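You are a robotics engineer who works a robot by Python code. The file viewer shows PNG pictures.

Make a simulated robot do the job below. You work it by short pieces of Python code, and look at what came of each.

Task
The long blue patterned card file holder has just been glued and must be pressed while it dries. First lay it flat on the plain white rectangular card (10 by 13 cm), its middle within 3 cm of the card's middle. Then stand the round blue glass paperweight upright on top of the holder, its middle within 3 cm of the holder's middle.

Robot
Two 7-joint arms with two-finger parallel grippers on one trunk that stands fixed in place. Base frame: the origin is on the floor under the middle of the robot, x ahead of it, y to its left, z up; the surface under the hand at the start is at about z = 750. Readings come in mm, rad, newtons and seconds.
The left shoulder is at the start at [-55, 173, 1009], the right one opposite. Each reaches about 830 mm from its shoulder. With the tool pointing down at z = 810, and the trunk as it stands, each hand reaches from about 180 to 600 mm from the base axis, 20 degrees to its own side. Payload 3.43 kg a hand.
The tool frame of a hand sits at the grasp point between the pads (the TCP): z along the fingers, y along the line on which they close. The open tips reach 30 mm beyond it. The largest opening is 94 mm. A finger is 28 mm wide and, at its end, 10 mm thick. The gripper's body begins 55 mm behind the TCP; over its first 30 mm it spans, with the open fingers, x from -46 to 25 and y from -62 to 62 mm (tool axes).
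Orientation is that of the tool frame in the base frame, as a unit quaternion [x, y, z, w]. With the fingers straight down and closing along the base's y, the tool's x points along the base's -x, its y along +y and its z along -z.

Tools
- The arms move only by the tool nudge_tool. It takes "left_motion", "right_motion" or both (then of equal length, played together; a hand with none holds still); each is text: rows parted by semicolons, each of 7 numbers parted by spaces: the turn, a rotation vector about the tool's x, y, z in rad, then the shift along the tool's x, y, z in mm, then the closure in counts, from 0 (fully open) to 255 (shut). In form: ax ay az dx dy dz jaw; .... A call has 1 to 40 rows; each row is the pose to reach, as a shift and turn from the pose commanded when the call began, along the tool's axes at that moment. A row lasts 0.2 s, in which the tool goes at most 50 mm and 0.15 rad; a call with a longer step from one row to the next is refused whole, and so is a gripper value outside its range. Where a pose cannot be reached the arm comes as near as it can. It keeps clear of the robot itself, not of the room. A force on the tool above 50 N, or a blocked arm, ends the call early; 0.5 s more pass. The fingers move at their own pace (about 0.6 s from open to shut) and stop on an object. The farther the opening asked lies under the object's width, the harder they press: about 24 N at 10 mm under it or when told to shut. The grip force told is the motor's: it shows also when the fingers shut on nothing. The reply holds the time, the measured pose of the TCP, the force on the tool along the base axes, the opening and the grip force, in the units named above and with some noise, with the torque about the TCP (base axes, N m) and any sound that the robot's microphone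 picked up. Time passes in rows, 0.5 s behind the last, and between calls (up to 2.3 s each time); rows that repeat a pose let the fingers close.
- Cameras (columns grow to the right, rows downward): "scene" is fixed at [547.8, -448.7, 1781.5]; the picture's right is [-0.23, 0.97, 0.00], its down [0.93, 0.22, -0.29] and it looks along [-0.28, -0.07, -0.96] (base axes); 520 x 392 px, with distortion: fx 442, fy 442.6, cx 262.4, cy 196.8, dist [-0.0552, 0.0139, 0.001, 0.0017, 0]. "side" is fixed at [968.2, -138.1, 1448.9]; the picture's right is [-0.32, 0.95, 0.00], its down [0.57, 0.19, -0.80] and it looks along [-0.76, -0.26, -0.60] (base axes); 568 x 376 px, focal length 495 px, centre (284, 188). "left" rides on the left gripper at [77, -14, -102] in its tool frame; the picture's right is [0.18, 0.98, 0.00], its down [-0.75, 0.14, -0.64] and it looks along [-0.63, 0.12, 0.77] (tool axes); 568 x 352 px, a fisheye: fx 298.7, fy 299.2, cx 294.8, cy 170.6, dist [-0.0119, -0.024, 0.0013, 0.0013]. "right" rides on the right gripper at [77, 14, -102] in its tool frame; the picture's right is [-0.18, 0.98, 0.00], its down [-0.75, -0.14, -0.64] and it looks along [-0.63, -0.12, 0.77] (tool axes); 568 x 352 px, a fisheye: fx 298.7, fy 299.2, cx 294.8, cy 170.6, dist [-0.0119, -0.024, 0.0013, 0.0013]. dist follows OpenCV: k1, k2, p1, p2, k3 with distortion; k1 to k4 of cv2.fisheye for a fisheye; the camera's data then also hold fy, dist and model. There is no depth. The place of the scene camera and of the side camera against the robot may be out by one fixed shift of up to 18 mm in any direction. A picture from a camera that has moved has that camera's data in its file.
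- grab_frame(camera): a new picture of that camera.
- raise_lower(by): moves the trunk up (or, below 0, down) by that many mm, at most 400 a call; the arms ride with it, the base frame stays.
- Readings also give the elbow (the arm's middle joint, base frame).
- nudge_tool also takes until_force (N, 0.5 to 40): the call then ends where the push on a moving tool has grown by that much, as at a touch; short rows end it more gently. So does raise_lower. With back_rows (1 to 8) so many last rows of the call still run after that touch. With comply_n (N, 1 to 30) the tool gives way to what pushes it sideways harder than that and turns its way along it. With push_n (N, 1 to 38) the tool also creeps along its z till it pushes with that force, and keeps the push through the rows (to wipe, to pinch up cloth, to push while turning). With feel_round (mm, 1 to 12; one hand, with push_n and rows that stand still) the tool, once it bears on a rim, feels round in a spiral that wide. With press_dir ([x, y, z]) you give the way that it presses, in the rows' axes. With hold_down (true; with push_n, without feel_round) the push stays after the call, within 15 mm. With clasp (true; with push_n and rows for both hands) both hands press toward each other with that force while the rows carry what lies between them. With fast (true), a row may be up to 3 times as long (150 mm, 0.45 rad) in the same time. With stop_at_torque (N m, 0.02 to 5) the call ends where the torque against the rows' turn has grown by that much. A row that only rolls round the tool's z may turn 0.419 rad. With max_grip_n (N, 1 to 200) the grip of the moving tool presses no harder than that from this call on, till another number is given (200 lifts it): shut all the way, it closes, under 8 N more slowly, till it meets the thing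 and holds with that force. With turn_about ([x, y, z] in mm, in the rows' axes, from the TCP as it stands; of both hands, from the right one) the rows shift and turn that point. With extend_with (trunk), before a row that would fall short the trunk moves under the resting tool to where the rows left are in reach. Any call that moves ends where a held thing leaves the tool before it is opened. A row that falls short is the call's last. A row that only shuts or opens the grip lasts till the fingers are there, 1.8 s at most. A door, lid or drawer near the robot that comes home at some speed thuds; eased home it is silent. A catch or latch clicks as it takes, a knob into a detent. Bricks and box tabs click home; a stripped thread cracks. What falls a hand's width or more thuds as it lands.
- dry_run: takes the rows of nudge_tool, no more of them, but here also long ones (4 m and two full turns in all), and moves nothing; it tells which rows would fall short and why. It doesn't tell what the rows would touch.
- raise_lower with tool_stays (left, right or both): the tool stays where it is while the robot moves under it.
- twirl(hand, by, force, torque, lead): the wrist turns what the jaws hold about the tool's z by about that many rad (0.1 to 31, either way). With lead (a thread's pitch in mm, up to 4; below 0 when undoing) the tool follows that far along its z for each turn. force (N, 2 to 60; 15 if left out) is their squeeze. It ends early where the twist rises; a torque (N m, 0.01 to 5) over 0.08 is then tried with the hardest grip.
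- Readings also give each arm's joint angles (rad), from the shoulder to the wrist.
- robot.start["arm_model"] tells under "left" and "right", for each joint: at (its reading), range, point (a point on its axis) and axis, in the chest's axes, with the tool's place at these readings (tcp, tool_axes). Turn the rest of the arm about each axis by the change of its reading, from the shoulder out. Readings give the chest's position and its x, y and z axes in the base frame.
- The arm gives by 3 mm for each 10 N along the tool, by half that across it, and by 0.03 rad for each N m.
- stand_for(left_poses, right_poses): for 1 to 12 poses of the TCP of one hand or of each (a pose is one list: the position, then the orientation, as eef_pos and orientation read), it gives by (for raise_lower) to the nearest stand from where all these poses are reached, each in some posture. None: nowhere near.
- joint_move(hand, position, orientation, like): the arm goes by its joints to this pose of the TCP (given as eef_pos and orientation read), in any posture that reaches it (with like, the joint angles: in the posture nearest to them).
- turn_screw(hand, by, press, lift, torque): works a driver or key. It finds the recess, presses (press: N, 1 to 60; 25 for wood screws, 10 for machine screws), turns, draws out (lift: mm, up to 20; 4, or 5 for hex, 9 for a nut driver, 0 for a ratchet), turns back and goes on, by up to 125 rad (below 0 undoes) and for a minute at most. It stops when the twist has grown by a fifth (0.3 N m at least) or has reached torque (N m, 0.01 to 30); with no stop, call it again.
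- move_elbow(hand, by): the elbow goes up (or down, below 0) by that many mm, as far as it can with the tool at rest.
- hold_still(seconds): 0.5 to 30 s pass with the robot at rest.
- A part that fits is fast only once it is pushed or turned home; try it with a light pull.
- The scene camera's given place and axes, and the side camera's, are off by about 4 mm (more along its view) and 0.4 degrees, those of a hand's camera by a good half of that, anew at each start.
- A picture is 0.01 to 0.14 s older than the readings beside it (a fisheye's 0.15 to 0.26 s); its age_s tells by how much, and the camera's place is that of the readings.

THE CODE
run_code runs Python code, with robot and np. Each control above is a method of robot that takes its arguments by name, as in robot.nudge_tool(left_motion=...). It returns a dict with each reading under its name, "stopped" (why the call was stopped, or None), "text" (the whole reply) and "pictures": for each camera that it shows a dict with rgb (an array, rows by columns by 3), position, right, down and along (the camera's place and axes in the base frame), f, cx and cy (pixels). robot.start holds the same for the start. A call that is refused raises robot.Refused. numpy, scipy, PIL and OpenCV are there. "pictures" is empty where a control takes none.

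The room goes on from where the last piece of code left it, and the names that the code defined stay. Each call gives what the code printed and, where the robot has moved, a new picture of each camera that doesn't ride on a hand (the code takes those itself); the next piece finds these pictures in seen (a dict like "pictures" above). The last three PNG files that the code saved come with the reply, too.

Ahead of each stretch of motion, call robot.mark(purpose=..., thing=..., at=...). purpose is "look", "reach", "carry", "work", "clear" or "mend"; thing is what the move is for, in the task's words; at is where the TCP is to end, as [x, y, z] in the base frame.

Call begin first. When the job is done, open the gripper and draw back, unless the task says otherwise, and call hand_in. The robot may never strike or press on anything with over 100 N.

Request:
begin()

```text
The code runs in /workdir/runs/start0.
t: 0.0
left_eef_pos: [362.3, -17.1, 1057.4]
left_orientation: [-0.001, 1.0, 0.001, 0.001]
left_wrist_force: [-0.5, 0.2, -0.5]
left_ft_torque: [0.03, -0.01, -0.01]
left_finger_gap: 94.0
left_grasp_force: 0.1
left_joint angles: [-0.675, 0.471, -0.047, 1.374, -0.347, 1.403, 0.686]
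left_elbow: [124.2, 165.2, 1278.9]
right_eef_pos: [256.9, -344.5, 1079.7]
right_orientation: [0.0, 1.0, 0.0, 0.001]
right_wrist_force: [0.2, 0.1, -1.0]
right_ft_torque: [0.01, 0.01, -0.02]
right_finger_gap: 94.0
right_grasp_force: 0.1
right_joint angles: [0.26, -0.178, 0.059, 1.758, -0.307, 1.356, -0.19]
right_elbow: [-32.7, -276.6, 1313.5]
trunk travel left (down, up): [-285.0, 50.0]
chest position: [-85.2, 1.5, 1012.6]
chest axes: [[0.9904, 0.0002, -0.1386], [-0.0002, 1.0, 0.0], [0.1386, 0.0, 0.9904]]
at 0 s; pictures: scene, side
```

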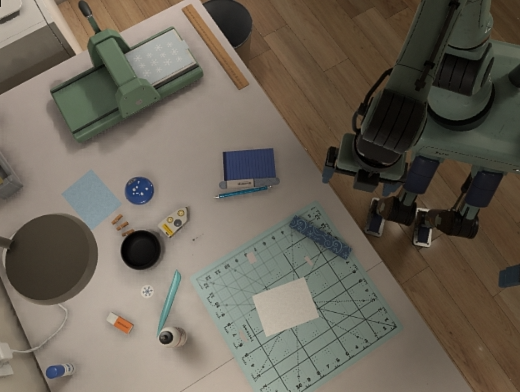

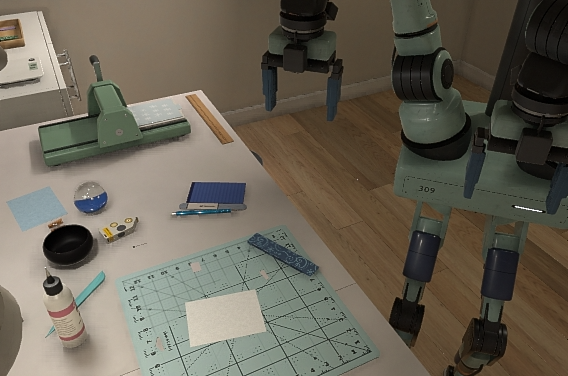

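```python
from PIL import Image
import cv2
print(robot.start.keys())
P=robot.start['pictures']
for k,v in P.items():
    print(k,{a:(b if a!='rgb' else b.shape) for a,b in v.items()})
def crop(pic,box,s,name):
    im=Image.fromarray(pic['rgb']).crop(box)
    im=im.resize((im.width*s,im.height*s),Image.BICUBIC); im.save(name)
crop(P['scene'],(180,130,420,360),4,'a.png')
crop(P['side'],(160,170,400,376),4,'b.png')
crop(P['side'],(20,150,160,290),6,'c.png')
print(robot.start['arm_model'])
```

```text
dict_keys(['stopped', 'text', 't', 'left_eef_pos', 'left_orientation', 'left_wrist_force', 'left_ft_torque', 'left_finger_gap', 'left_grasp_force', 'left_joint angles', 'left_elbow', 'right_eef_pos', 'right_orientation', 'right_wrist_force', 'right_ft_torque', 'right_finger_gap', 'right_grasp_force', 'right_joint angles', 'right_elbow', 'trunk travel left (down, up)', 'chest position', 'chest axes', 'pictures', 'arm_model'])
scene {'position': array([ 547.8, -448.7, 1781.5]), 'right': array([-0.2257,  0.9742,  0.    ]), 'down': array([ 0.9323,  0.216 , -0.2902]), 'along': array([-0.2827, -0.0655, -0.957 ]), 'f': 442.0, 'cx': 262.4, 'cy': 196.8, 'fy': 442.6, 'dist': array([-0.0552,  0.0139,  0.001 ,  0.0017,  0.    ]), 'model': 'radial', 'age_s': 0.091, 'rgb': (392, 520, 3)}
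right {'position': array([ 181. , -331. , 1181.7]), 'right': array([ 1.835e-01,  9.831e-01, -6.000e-04]), 'down': array([ 0.7532, -0.1402,  0.6426]), 'along': array([ 0.6316, -0.1184, -0.7662]), 'f': 298.7, 'cx': 294.8, 'cy': 170.6, 'fy': 299.2, 'dist': array([-0.0119, -0.024 ,  0.0013,  0.0013]), 'model': 'fisheye', 'age_s': 0.216, 'rgb': (352, 568, 3)}
left {'position': array([ 286.2,  -29.3, 1158.9]), 'right': array([-1.859e-01,  9.826e-01,  3.000e-04]), 'down': array([0.7535, 0.1424, 0.6418]), 'along': array([ 0.6306,  0.1195, -0.7669]), 'f': 298.7, 'cx': 294.8, 'cy': 170.6, 'fy': 299.2, 'dist': array([-0.0119, -0.024 ,  0.0013,  0.0013]), 'model': 'fisheye', 'age_s': 0.208, 'rgb': (352, 568, 3)}
side {'position': array([ 968.2, -138.1, 1448.9]), 'right': array([-0.3216,  0.9469,  0.    ]), 'down': array([ 0.5701,  0.1936, -0.7984]), 'along': array([-0.756 , -0.2567, -0.6021]), 'f': 495.4, 'cx': 284.0, 'cy': 188.0, 'age_s': 0.102, 'rgb': (376, 568, 3)}
{'left': {'at': [-0.67474, 0.47141, -0.04625, 1.3727, -0.34732, 1.40342, 0.68522], 'range': [[-2.25147, 2.25147], [-1.46608, 2.05949], [-2.56563, 2.56563], [0.03491, 2.56563], [-2.86234, 2.86234], [-2.00713, 2.00713], [-3.00197, 3.00197]], 'point': [[30.0, 119.2, -148.5], [30.0, 173.4, 0.0], [64.3, 177.2, 90.4], [170.0, 163.2, 292.4], [251.6, 109.6, 321.0], [409.3, -16.6, 309.0], [419.0, -16.6, 239.7]], 'axis': [[0.0, 0.3429, 0.9394], [0.6247, 0.7335, -0.2678], [-0.3547, -0.039, -0.9342], [0.5918, 0.7642, -0.2566], [-0.7795, 0.6236, 0.0593], [0.6264, 0.7747, 0.0872], [-0.1382, 0.0003, 0.9904]], 'slides': [False, False, False, False, False, False, False], 'tcp': [437.6, -16.6, 105.9], 'tool_axes': [[-0.9904, -0.0006, -0.1382], [-0.0005, 1.0, -0.0003], [0.1382, -0.0003, -0.9904]]}, 'right': {'at': [0.26075, -0.1775, 0.05969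, 1.75824, -0.30683, 1.3556, -0.19059], 'range': [[-2.25147, 2.25147], [-1.46608, 2.05949], [-2.56563, 2.56563], [0.03491, 2.56563], [-2.86234, 2.86234], [-2.00713, 2.00713], [-3.00197, 3.00197]], 'point': [[30.0, -119.2, -148.5], [30.0, -173.4, 0.0], [13.5, -202.0, 90.9], [9.2, -277.1, 306.6], [102.9, -306.6, 332.6], [301.2, -344.1, 316.7], [310.9, -344.1, 247.4]], 'axis': [[0.0, 0.3429, -0.9394], [0.2578, 0.9076, 0.3313], [-0.1707, -0.2947, 0.9402], [0.2006, 0.9238, 0.326], [0.9796, -0.185, -0.0784], [0.1875, 0.9819, 0.0263], [0.1388, 0.0, -0.9903]], 'slides': [False, False, False, False, False, False, False], 'tcp': [329.6, -344.1, 113.7], 'tool_axes': [[-0.9903, -0.0001, -0.1388], [-0.0001, 1.0, 0.0], [0.1388, 0.0, -0.9903]]}}
at 0 s; pictures: a.png, b.png, c.png
```

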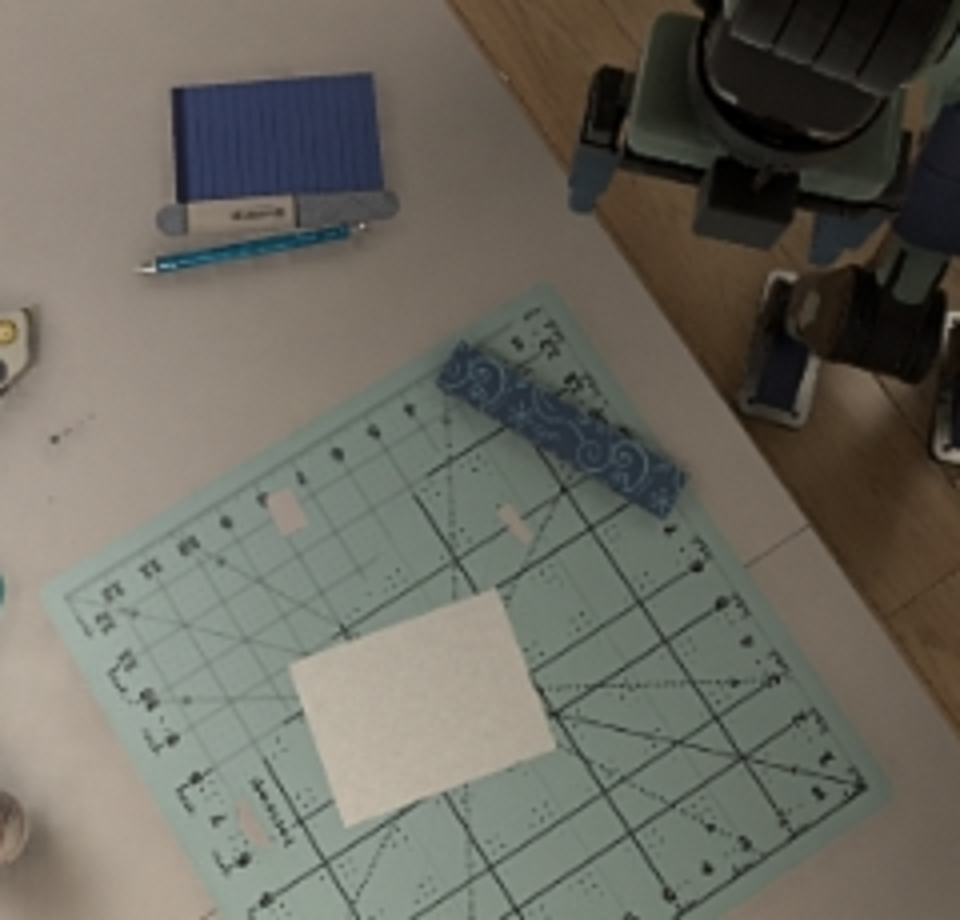

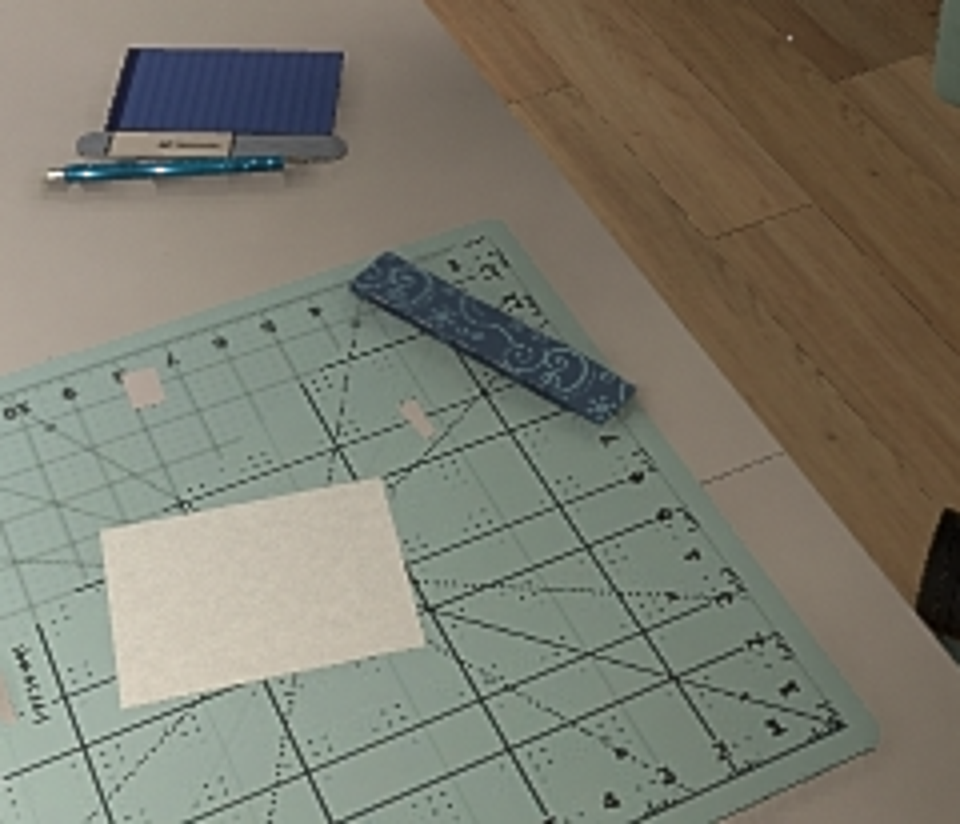

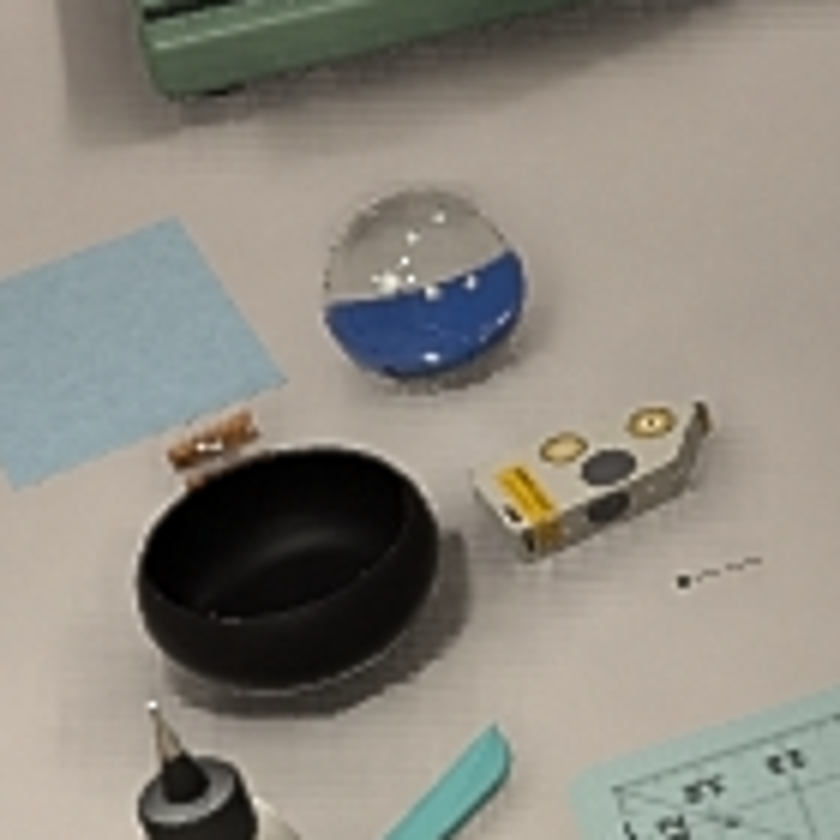

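```python
from scipy.spatial.transform import Rotation as R
def Kof(p): return np.array([[p['f'],0,p['cx']],[0,p.get('fy',p['f']),p['cy']],[0,0,1.]])
def ray(p,u,v):
    pt=np.array([[[u,v]]],float)
    if p.get('model')=='fisheye': n=cv2.fisheye.undistortPoints(pt,Kof(p),np.array(p['dist']))[0,0]
    elif 'dist' in p: n=cv2.undistortPoints(pt,Kof(p),np.array(p['dist']))[0,0]
    else: n=np.array([(u-p['cx'])/p['f'],(v-p['cy'])/p['f']])
    d=n[0]*np.array(p['right'])+n[1]*np.array(p['down'])+np.array(p['along'])
    return np.array(p['position'],float),d/np.linalg.norm(d)
def onz(p,u,v,z):
    o,d=ray(p,u,v); return o+d*(z-o[2])/d[2]
def proj(p,X):
    X=np.atleast_2d(np.array(X,float))-p['position']
    C=np.stack([X@p['right'],X@p['down'],X@p['along']],1)
    if p.get('model')=='fisheye': return cv2.fisheye.projectPoints(C[None],np.zeros(3),np.zeros(3),Kof(p),np.array(p['dist']))[0].reshape(-1,2)
    return cv2.projectPoints(C,np.zeros(3),np.zeros(3),Kof(p),np.array(p.get('dist',np.zeros(5))))[0].reshape(-1,2)
def tri(rays):
    A=np.zeros((3,3));b=np.zeros(3)
    for o,d in rays:
        M=np.eye(3)-np.outer(d,d);A+=M;b+=M@o
    x=np.linalg.solve(A,b)
    return x,[np.linalg.norm(np.cross(x-o,d)) for o,d in rays]
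np.set_printoptions(precision=1,suppress=True)
def un(pt,box,s): return (box[0]+(pt[0]+.5)/s-.5, box[1]+(pt[1]+.5)/s-.5)
A={'c1':(290,663),'c2':(497,588),'c3':(556,747),'c4':(346,828),'h1':(463,341),'h2':(691,472),'h3':(666,519),'h4':(436,382),'m1':(548,281),'m2':(893,797)}
B={'c1':(101,530),'c2':(381,478),'c3':(425,645),'c4':(121,709),'h1':(386,251),'h2':(636,387),'h3':(601,418),'h4':(350,284),'m1':(497,217),'m2':(882,743)}
for k in A:
    a=un(A[k],(180,130),4);b=un(B[k],(160,170),4)
    print(k,tri([ray(P['scene'],*a),ray(P['side'],*b)]),onz(P['scene'],*a,752),onz(P['side'],*b,752))
print(tri([ray(P['scene'],139,190),ray(P['side'],*un((425,283),(20,150),6))]))
crop(P['scene'],(90,150,210,280),7,'a.png')
crop(P['right'],(0,0,568,352),2,'b.png')
crop(P['left'],(0,0,568,352),2,'c.png')
```

```text
c1 (array([ 478.7, -488.8,  762.3]), [np.float64(0.11489978488230469), np.float64(0.11489978488226657)]) [ 477.9 -489.1  752. ] [ 471.4 -494.1  752. ]
c2 (array([ 410.9, -383.1,  762. ]), [np.float64(0.003960013562989464), np.float64(0.003960013563024663)]) [ 409.6 -382.4  752. ] [ 402.8 -386.6  752. ]
c3 (array([ 489.8, -332.8,  761.7]), [np.float64(0.3963769638632643), np.float64(0.39637696386348353)]) [ 489.4 -332.1  752. ] [ 482.7 -335.3  752. ]
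c4 (array([ 558.7, -437.8,  762.5]), [np.float64(0.13069445174095307), np.float64(0.13069445174096445)]) [ 558.9 -437.8  752. ] [ 552.4 -442.2  752. ]
h1 (array([ 275.1, -432.6,  769.6]), [np.float64(0.7294752746990368), np.float64(0.7294752746990313)]) [ 270.  -431.7  752. ] [ 257.6 -440.9  752. ]
h2 (array([ 320.9, -287.4,  764.6]), [np.float64(1.0534672020403095), np.float64(1.0534672020404592)]) [ 317.6 -284.5  752. ] [ 309.7 -291.1  752. ]
h3 (array([ 351.9, -296.9,  771.1]), [np.float64(0.01953187574583738), np.float64(0.019531875745749855)]) [ 348.2 -294.1  752. ] [ 334.5 -301.4  752. ]
h4 (array([ 302. , -442.3,  767.4]), [np.float64(0.02905642539106623), np.float64(0.029056425391090098)]) [ 298.3 -442.2  752. ] [ 286.9 -449.2  752. ]
m1 (array([ 225.3, -390.1,  763.2]), [np.float64(0.4678757053508692), np.float64(0.4678757053509044)]) [ 221.5 -389.1  752. ] [ 213.5 -394.6  752. ]
m2 (array([ 474.8, -144.3,  761.4]), [np.float64(0.24239765211098455), np.float64(0.24239765211111333)]) [ 474.3 -141.7  752. ] [ 468.  -144.1  752. ]
(array([ 304.2, -805.4,  789.3]), [np.float64(0.03472995279816456), np.float64(0.03472995279835961)])
at 0 s; pictures: a.png, b.png, c.png
```

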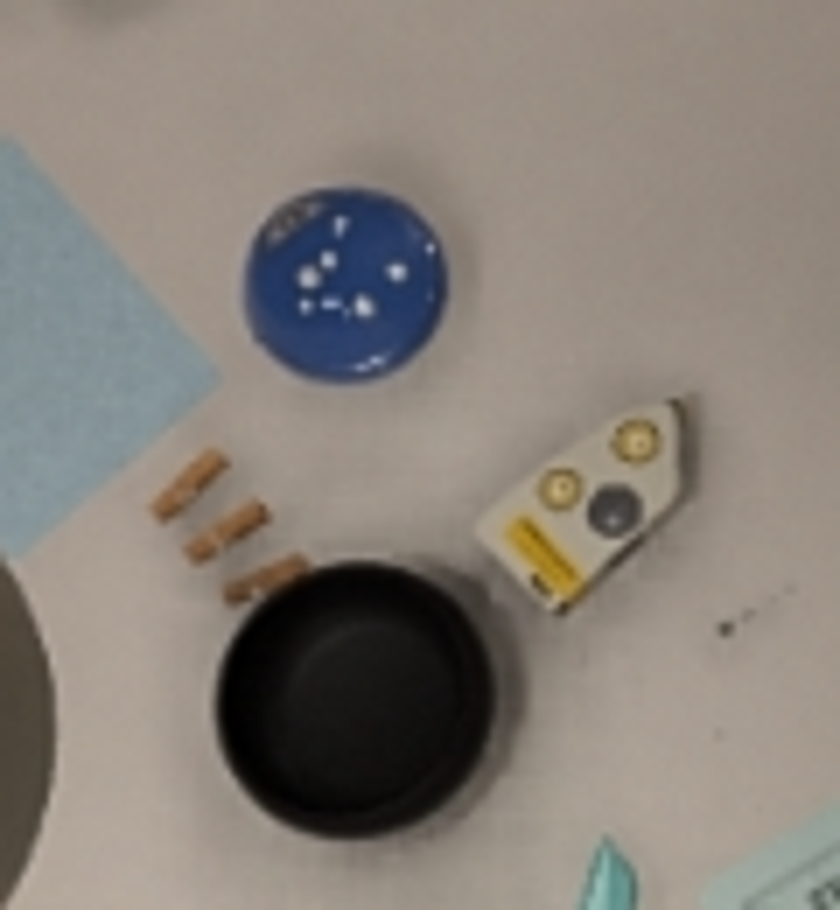

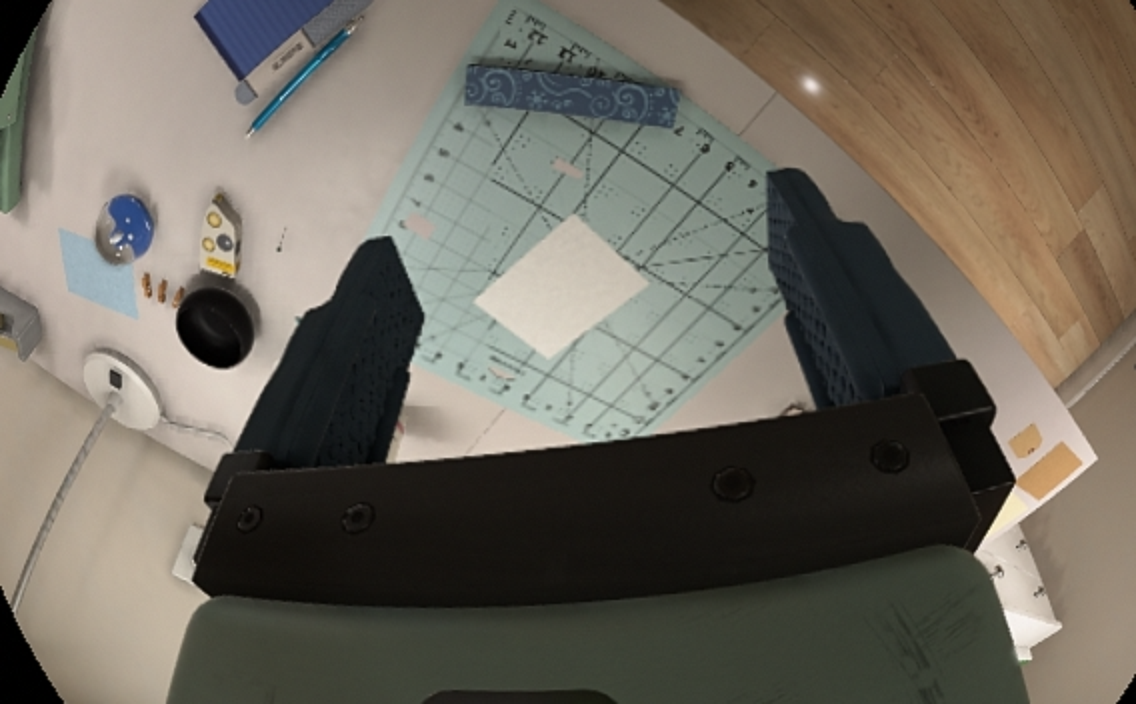

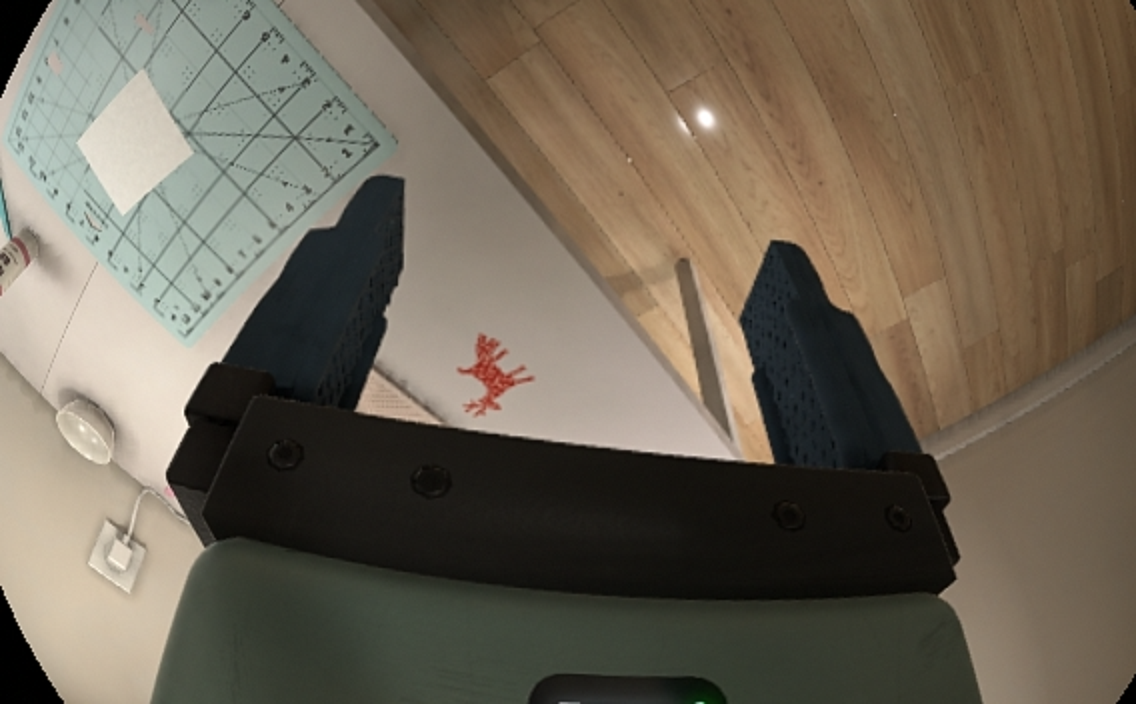

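```python
Rr={'c1':(474,300),'c2':(576,213),'c3':(649,283),'c4':(548,360),'h1':(468,65),'h2':(680,88),'h3':(675,128),'h4':(465,104)}
Ll={'c1':(78,146),'c2':(146,68),'c3':(194,153),'c4':(123,214)}
for k in Rr:
    r=ray(P['right'],*un(Rr[k],(0,0),2))
    if k in Ll: print(k,tri([r,ray(P['left'],*un(Ll[k],(0,0),2))]))
    print(k,[onz(P['right'],*un(Rr[k],(0,0),2),z) for z in (750,755,760)])
for z in (775,785): print(onz(P['right'],*un((124,229),(0,0),2),z))
fr=robot.grab_frame(camera='scene'); print(fr.keys())
crop(fr['pictures']['scene'],(0,0,520,392),2,'a.png')
crop(P['side'],(0,0,568,376),2,'b.png')
crop(P['right'],(20,70,150,200),7,'c.png')
```

```text
c1 (array([ 476.1, -495.2,  743.1]), [np.float64(1.8044912595087736), np.float64(1.8044912595087166)])
c1 [array([ 469.4, -491.9,  750. ]), array([ 466., -490.,  755.]), array([ 462.7, -488.1,  760. ])]
c2 (array([ 404.1, -384.7,  743.9]), [np.float64(0.23139031548330896), np.float64(0.2313903154834647)])
c2 [array([ 401.2, -384. ,  750. ]), array([ 398.7, -383.4,  755. ]), array([ 396.1, -382.8,  760. ])]
c3 (array([ 483.5, -334.7,  745.5]), [np.float64(0.034910938999568486), np.float64(0.03491093899963535)])
c3 [array([ 480.4, -334.6,  750. ]), array([ 476.9, -334.6,  755. ]), array([ 473.5, -334.5,  760. ])]
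c4 (array([ 552.6, -442.3,  746.8]), [np.float64(1.731496213268653), np.float64(1.7314962132687366)])
c4 [array([ 552.1, -442.1,  750. ]), array([ 547.8, -440.8,  755. ]), array([ 543.5, -439.5,  760. ])]
h1 [array([ 262.7, -436.9,  750. ]), array([ 261.7, -435.7,  755. ]), array([ 260.8, -434.5,  760. ])]
h2 [array([ 310.2, -288.2,  750. ]), array([ 308.7, -288.7,  755. ]), array([ 307.2, -289.2,  760. ])]
h3 [array([ 341.7, -296. ,  750. ]), array([ 339.8, -296.4,  755. ]), array([ 338. , -296.8,  760. ])]
h4 [array([ 292.1, -447.2,  750. ]), array([ 290.8, -445.8,  755. ]), array([ 289.5, -444.5,  760. ])]
[ 292.1 -814.9  775. ]
[ 289.4 -803.   785. ]
dict_keys(['stopped', 'text', 'taken', 'pictures'])
at 0 s; pictures: a.png, b.png, c.png
```

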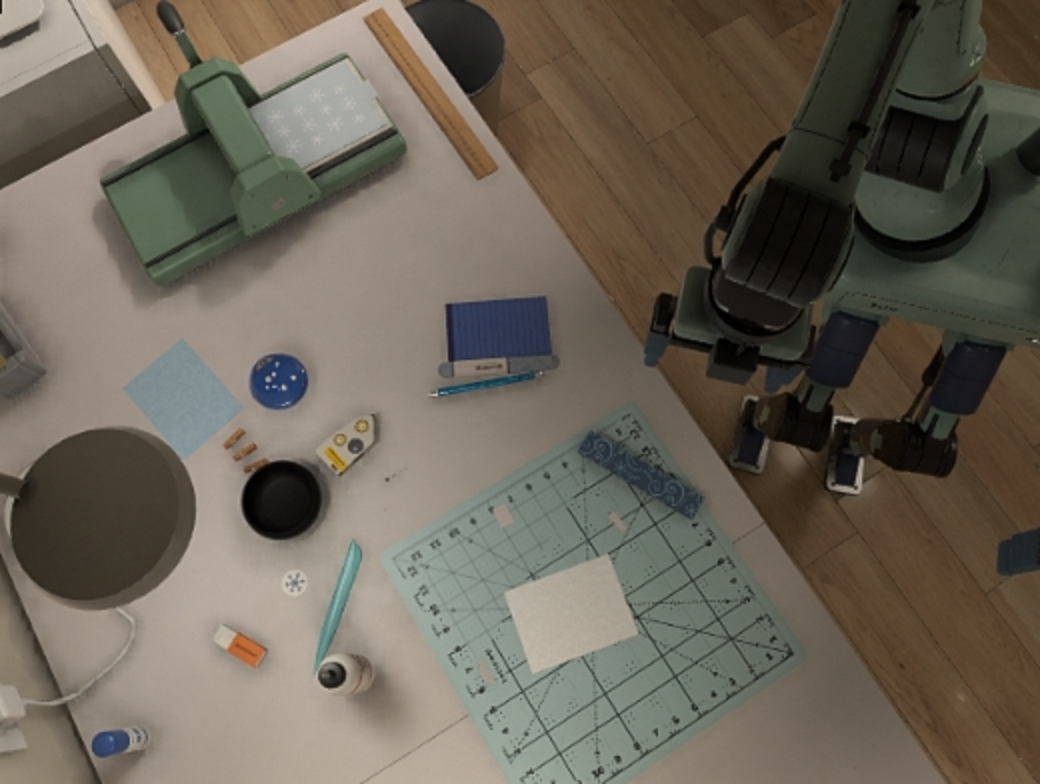

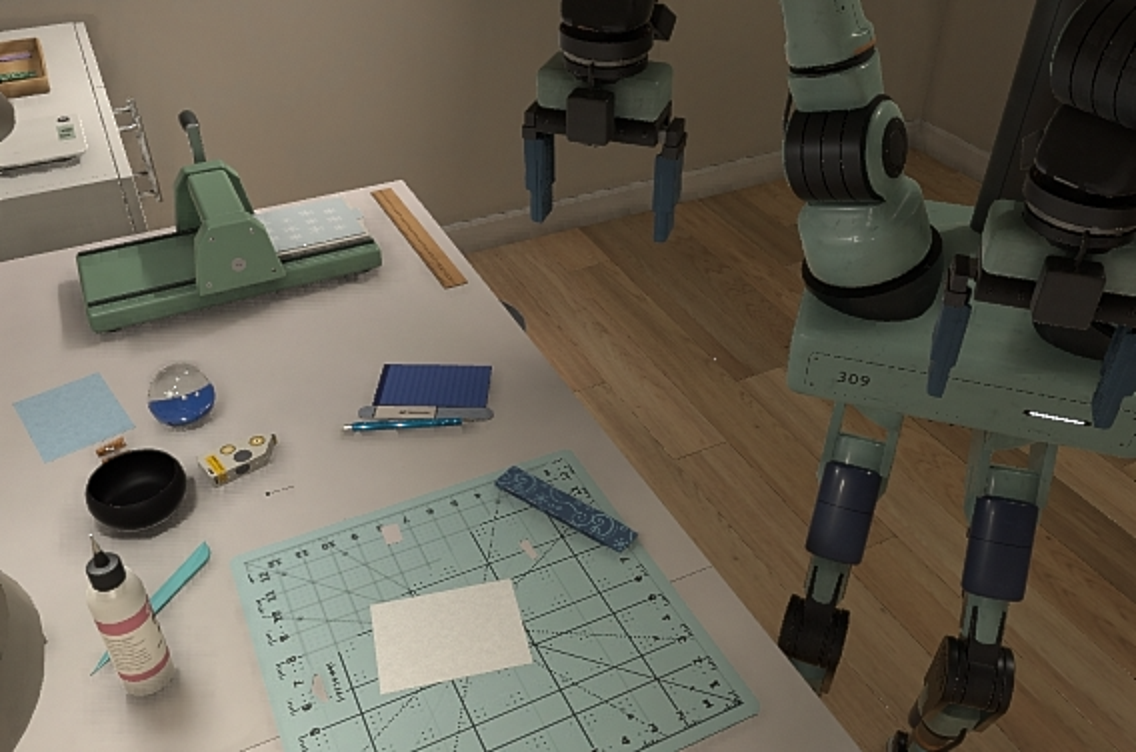

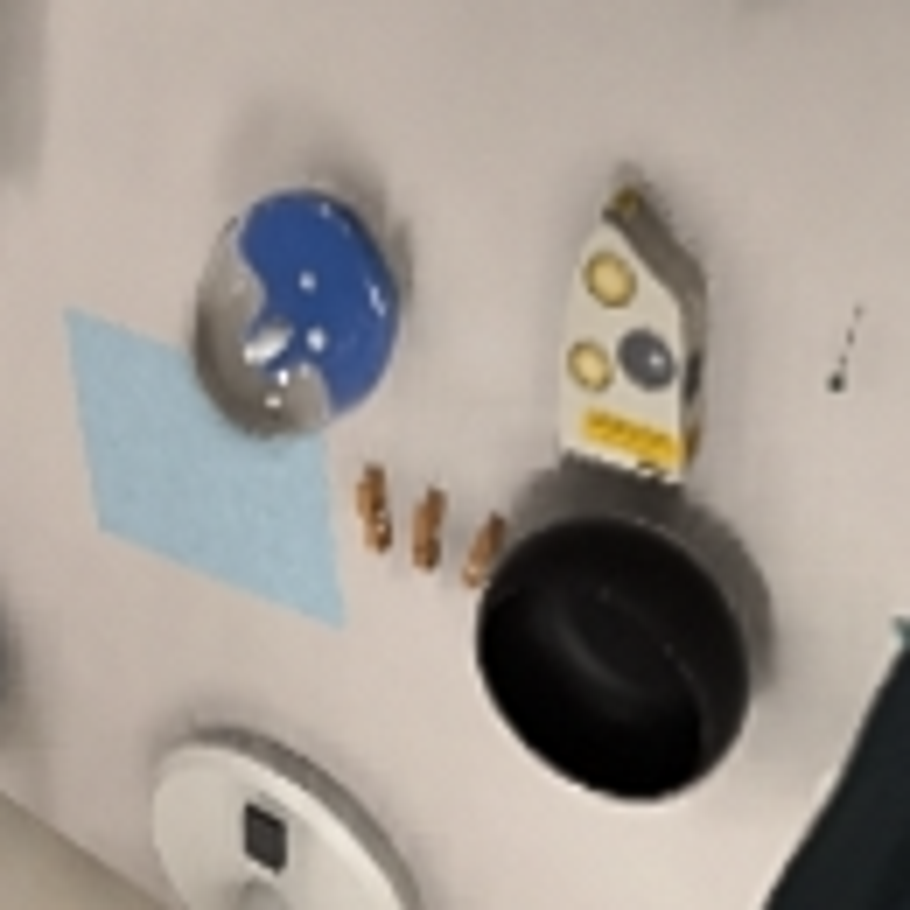

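```python
def ori(az,tilt=0):
    az=np.radians(az);t=np.radians(tilt)
    f=np.array([np.cos(az),np.sin(az),0]);up=np.array([0,0,1.])
    z=np.sin(t)*f-np.cos(t)*up; x=-(np.cos(t)*f+np.sin(t)*up); y=np.cross(z,x)
    return R.from_matrix(np.stack([x,y,z],1))
def pose(p,r): return [float(a) for a in list(p)+list(r.as_quat())]
PW=np.array([296,-808,779.]);CARD=np.array([476,-413,752.])
for t in (0,10,20,25,30,35,40,45):
    r=ori(-58,t); z=r.as_matrix()[:,2]
    ps=[pose(PW-10*z,r),pose(PW-10*z+[0,0,90],r),pose(CARD+[0,0,36]-10*z,r)]
    try: print(t,robot.stand_for(right_poses=ps)['text'])
    except robot.Refused as e: print(t,e)
print(robot.stand_for(right_poses=[pose([302,-367,783],ori(-108)),pose([476,-413,783],ori(-57))])['text'])
```

```text
0 by: None
10 by: None
20 by: None
25 by: None
30 by: None
35 by: None
40 by: 0.0
45 by: 0.0
by: 0.0
at 0 s; pictures: scene, side
```

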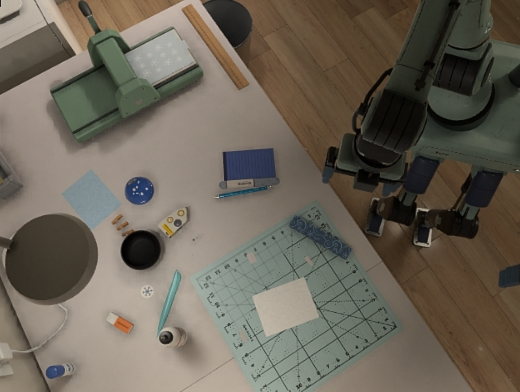

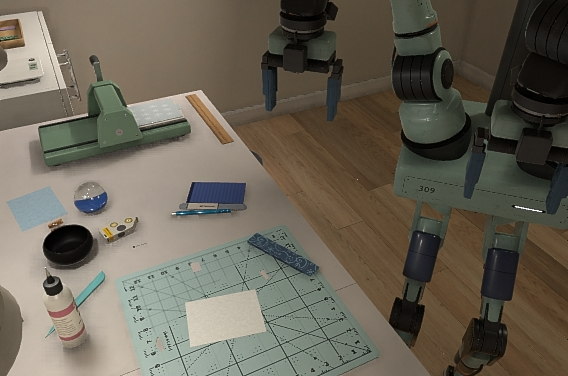

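```python
from scipy.spatial.transform import Slerp
from scipy.interpolate import CubicSpline
cur={'p':np.array(robot.start['right_eef_pos'],float),'r':R.from_quat(robot.start['right_orientation']),'j':0}
def jaw(g): return int(round(255*(1-g/94)))
def rows_of(path):
    out=[]
    for p,r,j in path:
        rv=(cur['r'].inv()*r).as_rotvec(); d=cur['r'].inv().apply(np.array(p)-cur['p'])
        out.append('%.4f %.4f %.4f %.2f %.2f %.2f %d'%(*rv,*d,int(round(j))))
    return '; '.join(out)
def ease(n,a=0.25):
    t=np.linspace(0,1,2001); v=np.minimum(1,np.minimum(t,1-t)/a); s=np.cumsum(v); s/=s[-1]
    return np.interp(np.arange(1,n+1)/n,t,s)
def line(p,r,j,n):
    sl=Slerp([0,1],R.concatenate([cur['r'],r]))
    return [(cur['p']+(np.array(p)-cur['p'])*s,sl(min(s,1)),cur['j']+(j-cur['j'])*s) for s in ease(n)]
def show(o):
    print('stopped:',o['stopped'])
    for k in ('t','right_eef_pos','right_orientation','right_wrist_force','right_ft_torque','right_finger_gap','right_grasp_force','right_joint angles','right_elbow'): print(k,list(np.round(np.atleast_1d(o[k]),3).tolist()))
    for l in o['text'].split('\n'):
        if not l.startswith(('left_','right_','t:','chest axes')): print('  |',l)
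def go(path,**kw):
    o=robot.nudge_tool(right_motion=rows_of(path),**kw)
    if o['stopped']: cur.update(p=np.array(o['right_eef_pos'],float),r=R.from_quat(o['right_orientation']),j=path[-1][2])
    else: cur.update(p=np.array(path[-1][0],float),r=path[-1][1],j=path[-1][2])
    show(o); return o
path=line([302,-367,845],ori(-108),jaw(58),18)
d=robot.dry_run(right_motion=rows_of(path)); print(d['text'])
```

```text
every row is in reach
at 0 s; pictures: scene, side
```

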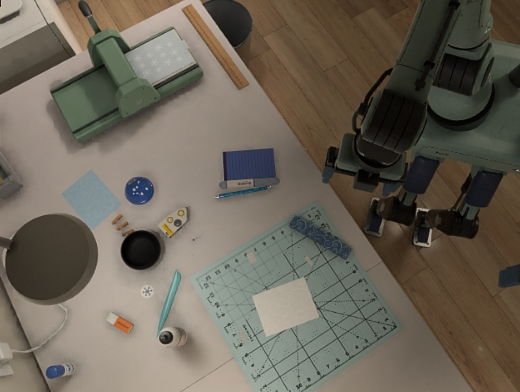

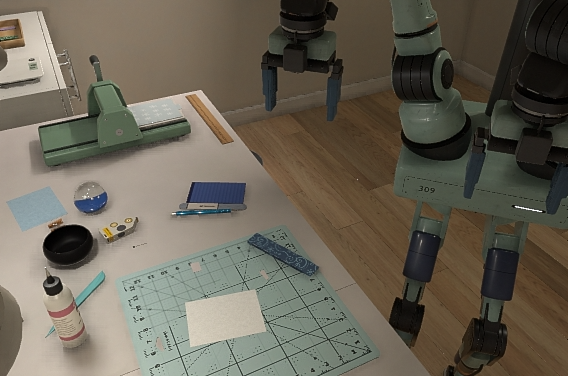

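```python
robot.mark(purpose='reach',thing='long blue patterned card file holder',at=[302,-367,783])
o=go(path)
H1=robot.grab_frame(camera='right')['pictures']['right']
crop(H1,(0,0,568,352),2,'a.png')
```

```text
stopped: None
t [4.2]
right_eef_pos [301.9, -367.5, 845.2]
right_orientation [0.809, 0.587, -0.001, -0.002]
right_wrist_force [-0.4, -0.2, 0.5]
right_ft_torque [-0.01, 0.04, -0.01]
right_finger_gap [60.2]
right_grasp_force [0.0]
right_joint angles [0.333, 0.271, -0.087, 1.943, -0.375, 0.691, 1.71]
right_elbow [91.7, -315.9, 1258.7]
  | right joints allow a turn about the tool's z of: [2.443, -5.236]
  | trunk travel left (down, up): [-285.0, 50.0]
  | chest position: [-85.2, 1.5, 1012.5]
at 4 s; pictures: scene, side, a.png
```

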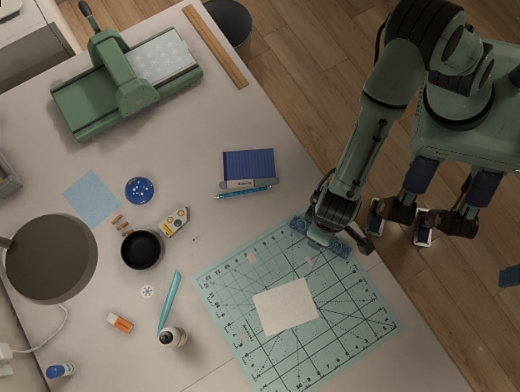

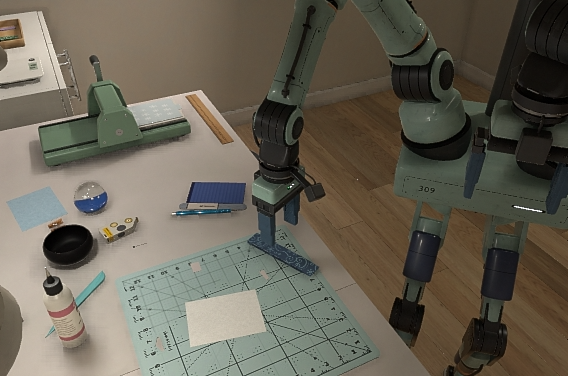

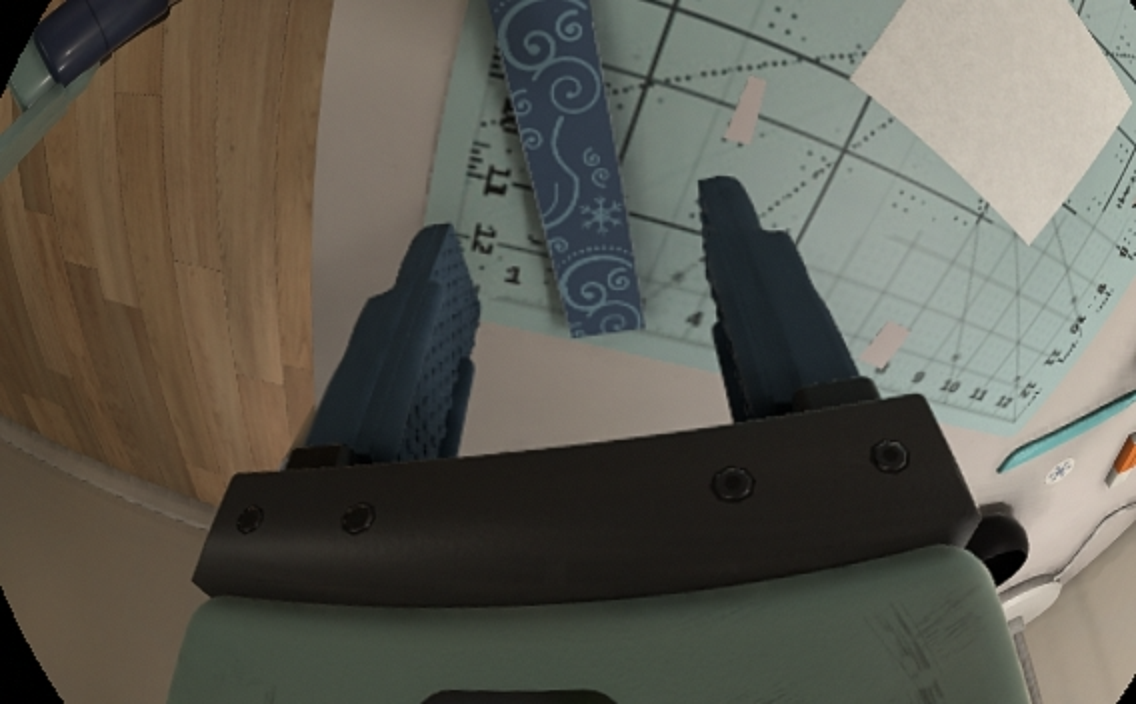

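```python
N={'c1':(1030,245),'c2':(851,77),'c4':(1132,102),'h1':(571,338),'h4':(645,328)}
for k in N:
    r=ray(H1,*un(N[k],(0,0),2)); r0=ray(P['right'],*un(Rr[k],(0,0),2))
    print(k,tri([r,r0]),[onz(H1,*un(N[k],(0,0),2),z) for z in (752,759)])
print('scrap',tri([ray(H1,*un((746,110),(0,0),2)),ray(P['right'],*un((567,168),(0,0),2))]))
print('scrap2',tri([ray(H1,*un((886,345),(0,0),2)),ray(P['right'],*un((420,225),(0,0),2))]))
print('flake',tri([ray(H1,*un((601,214),(0,0),2)),ray(P['right'],*un((537,100),(0,0),2))]))
for q in [(487,0),(590,0),(571,338),(645,328),(527,170),(618,160)]:
    X=onz(H1,*un(q,(0,0),2),759); print(q,X,cur['r'].inv().apply(X-cur['p']))
crop(P['right'],(220,15,350,100),8,'a.png')
crop(H1,(220,0,400,180),6,'b.png')
crop(seen['side'],(230,120,350,290),6,'c.png')
```

```text
c1 (array([ 469. , -491.9,  749.4]), [np.float64(0.7030373782253456), np.float64(0.7030373782254248)]) [array([ 466.4, -489. ,  752. ]), array([ 461.8, -482.2,  759. ])]
c2 (array([ 398.6, -382.8,  751.8]), [np.float64(1.771009053475856), np.float64(1.7710090534759388)]) [array([ 397. , -381.4,  752. ]), array([ 395. , -378.5,  759. ])]
c4 (array([ 559.3, -444.9,  740. ]), [np.float64(1.1189967323233905), np.float64(1.1189967323234298)]) [array([ 545.1, -436.4,  752. ]), array([ 537.7, -431.5,  759. ])]
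h1 (array([ 259.3, -432.5,  761.1]), [np.float64(2.0281399937968936), np.float64(2.028139993796849)]) [array([ 254.5, -436.9,  752. ]), array([ 257.5, -432. ,  759. ])]
h4 (array([ 287.9, -442.7,  760.5]), [np.float64(2.132979053628308), np.float64(2.1329790536283344)]) [array([ 284.3, -447.1,  752. ]), array([ 286.3, -441.8,  759. ])]
scrap (array([ 358.6, -381. ,  750. ]), [np.float64(2.7082201049098225), np.float64(2.708220104909923)])
scrap2 (array([ 382.9, -513.7,  750.6]), [np.float64(1.7153404920647903), np.float64(1.7153404920649151)])
flake (array([ 296.6, -389.7,  760.8]), [np.float64(2.74643871814035), np.float64(2.7464387181404417)])
(487, 0) [ 301.  -303.8  759. ] [ 59.8 -20.4  86. ]
(590, 0) [ 327.9 -319.9  759. ] [52.8 10.1 86. ]
(571, 338) [ 257.5 -432.   759. ] [-75.5 -22.2  86. ]
(645, 328) [ 286.3 -441.8  759. ] [-76.    8.2  86. ]
(527, 170) [ 281.2 -360.7  759. ] [ -0.4 -21.8  86. ]
(618, 160) [ 309.8 -372.4  759. ] [-2.7  9.1 86. ]
at 4 s; pictures: a.png, b.png, c.png
```

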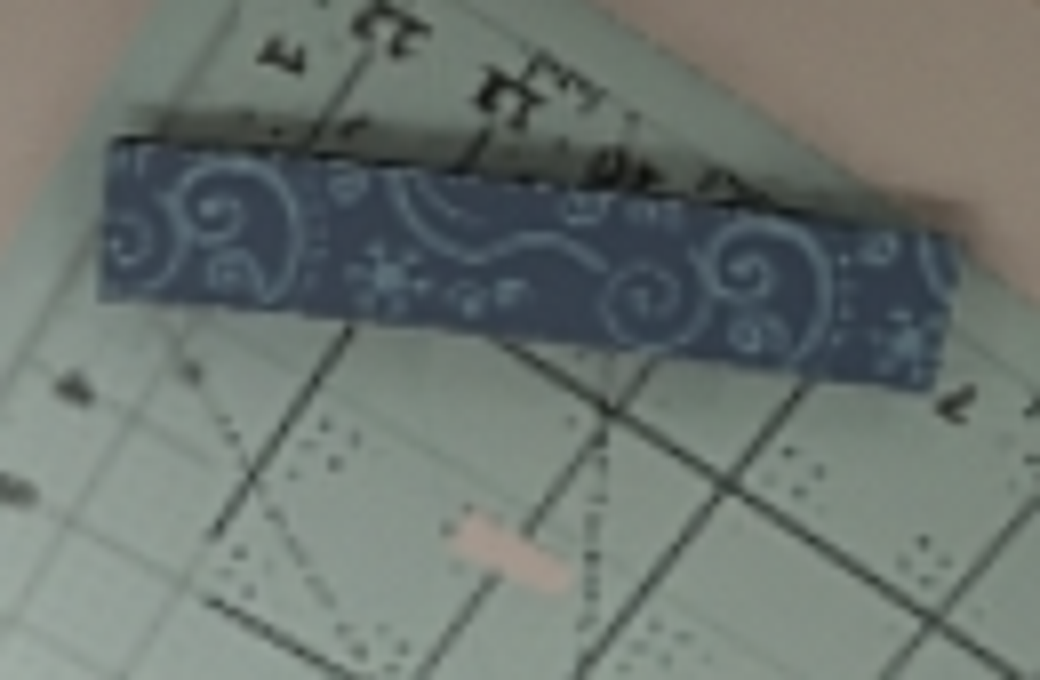

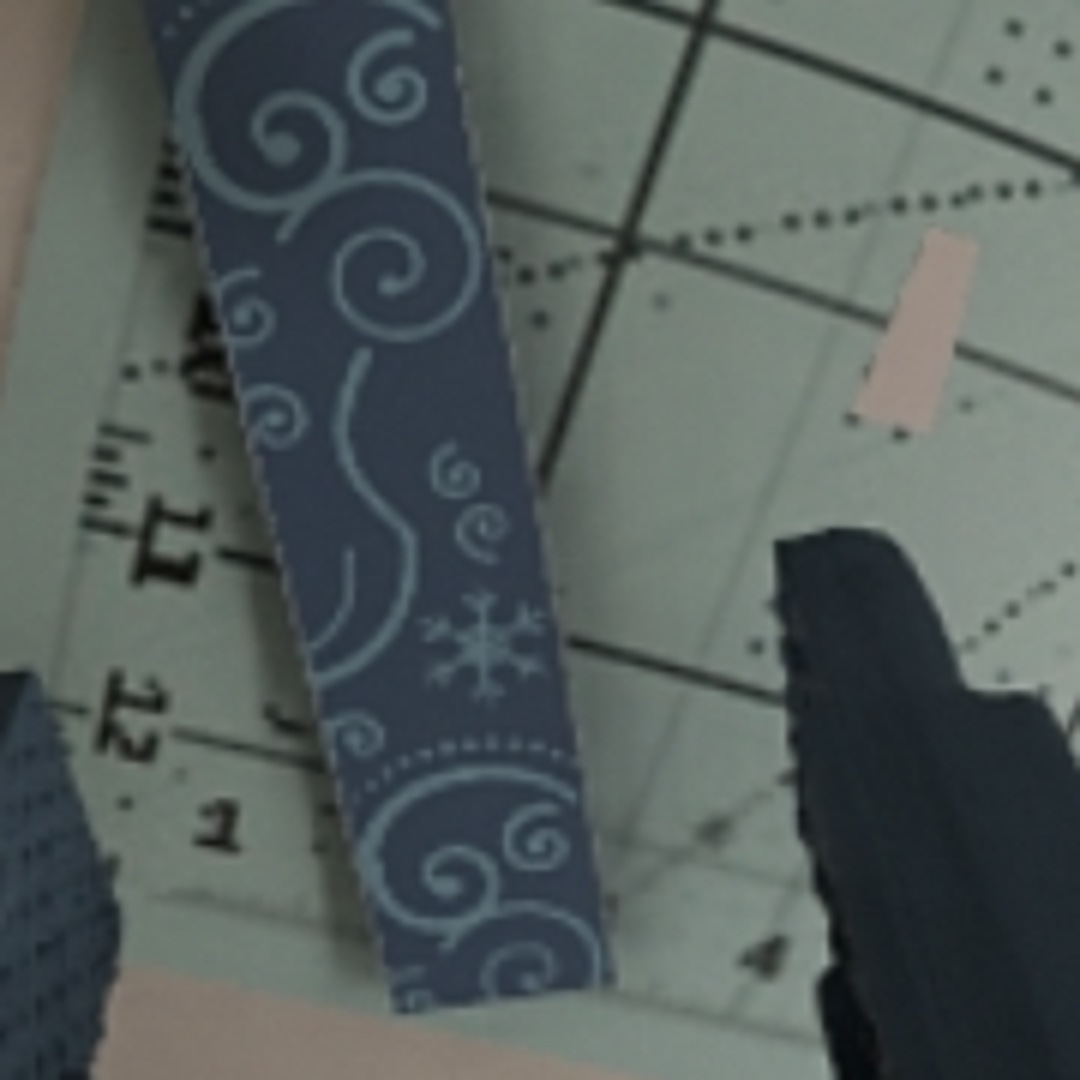

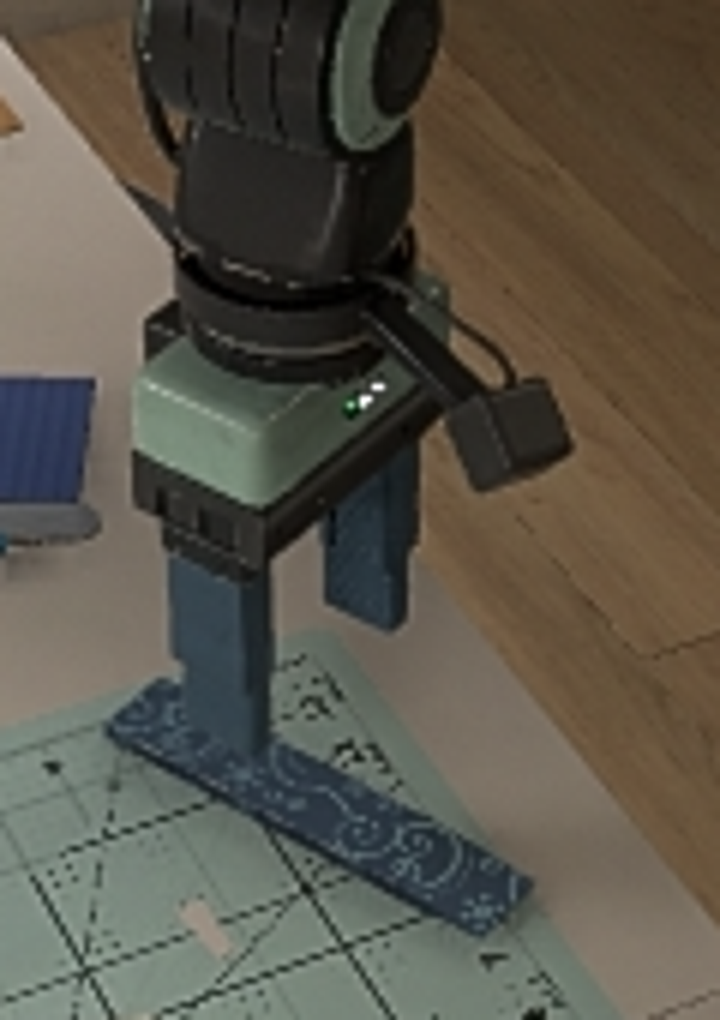

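```python
for q in [(699,180),(447,224)]:
    X=onz(H1,*un(q,(0,0),2),815); print(q,cur['r'].inv().apply(X-cur['p']))
G=np.array([297.5,-365.5,779.]);rg=ori(-108.7)
sl=Slerp([0,1],R.concatenate([cur['r'],rg]))
zs=list(np.arange(840,789,-5))+[787,785,783.5,782,781,780,779]
path=[]
for z in zs:
    s=min(1,(845-z)/40); p=cur['p']+(G-cur['p'])*s; p[2]=z; path.append((p,sl(s),cur['j']))
path.append((G+[0,0,1.2],rg,cur['j']))
robot.mark(purpose='reach',thing='long blue patterned card file holder',at=[297.5,-365.5,783])
o=go(path,until_force=3,back_rows=1)
H2=robot.grab_frame(camera='right')['pictures']['right']
crop(H2,(0,0,568,352),2,'a.png')
```

```text
(699, 180) [12.2 29.3 30. ]
(447, 224) [ 12.1 -34.5  30. ]
stopped: None
t [9.0]
right_eef_pos [297.4, -365.2, 782.5]
right_orientation [0.812, 0.584, -0.002, -0.002]
right_wrist_force [0.1, 0.8, -0.3]
right_ft_torque [-0.01, 0.01, 0.02]
right_finger_gap [60.2]
right_grasp_force [0.0]
right_joint angles [0.342, 0.41, -0.129, 1.967, -0.403, 0.524, 1.744]
right_elbow [125.5, -323.9, 1230.0]
  | right joints allow a turn about the tool's z of: [2.618, -5.411]
  | a touch in row 18; it went on from row 19
  | trunk travel left (down, up): [-285.0, 50.0]
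  | chest position: [-85.2, 1.5, 1012.5]
at 9 s; pictures: scene, side, a.png
```

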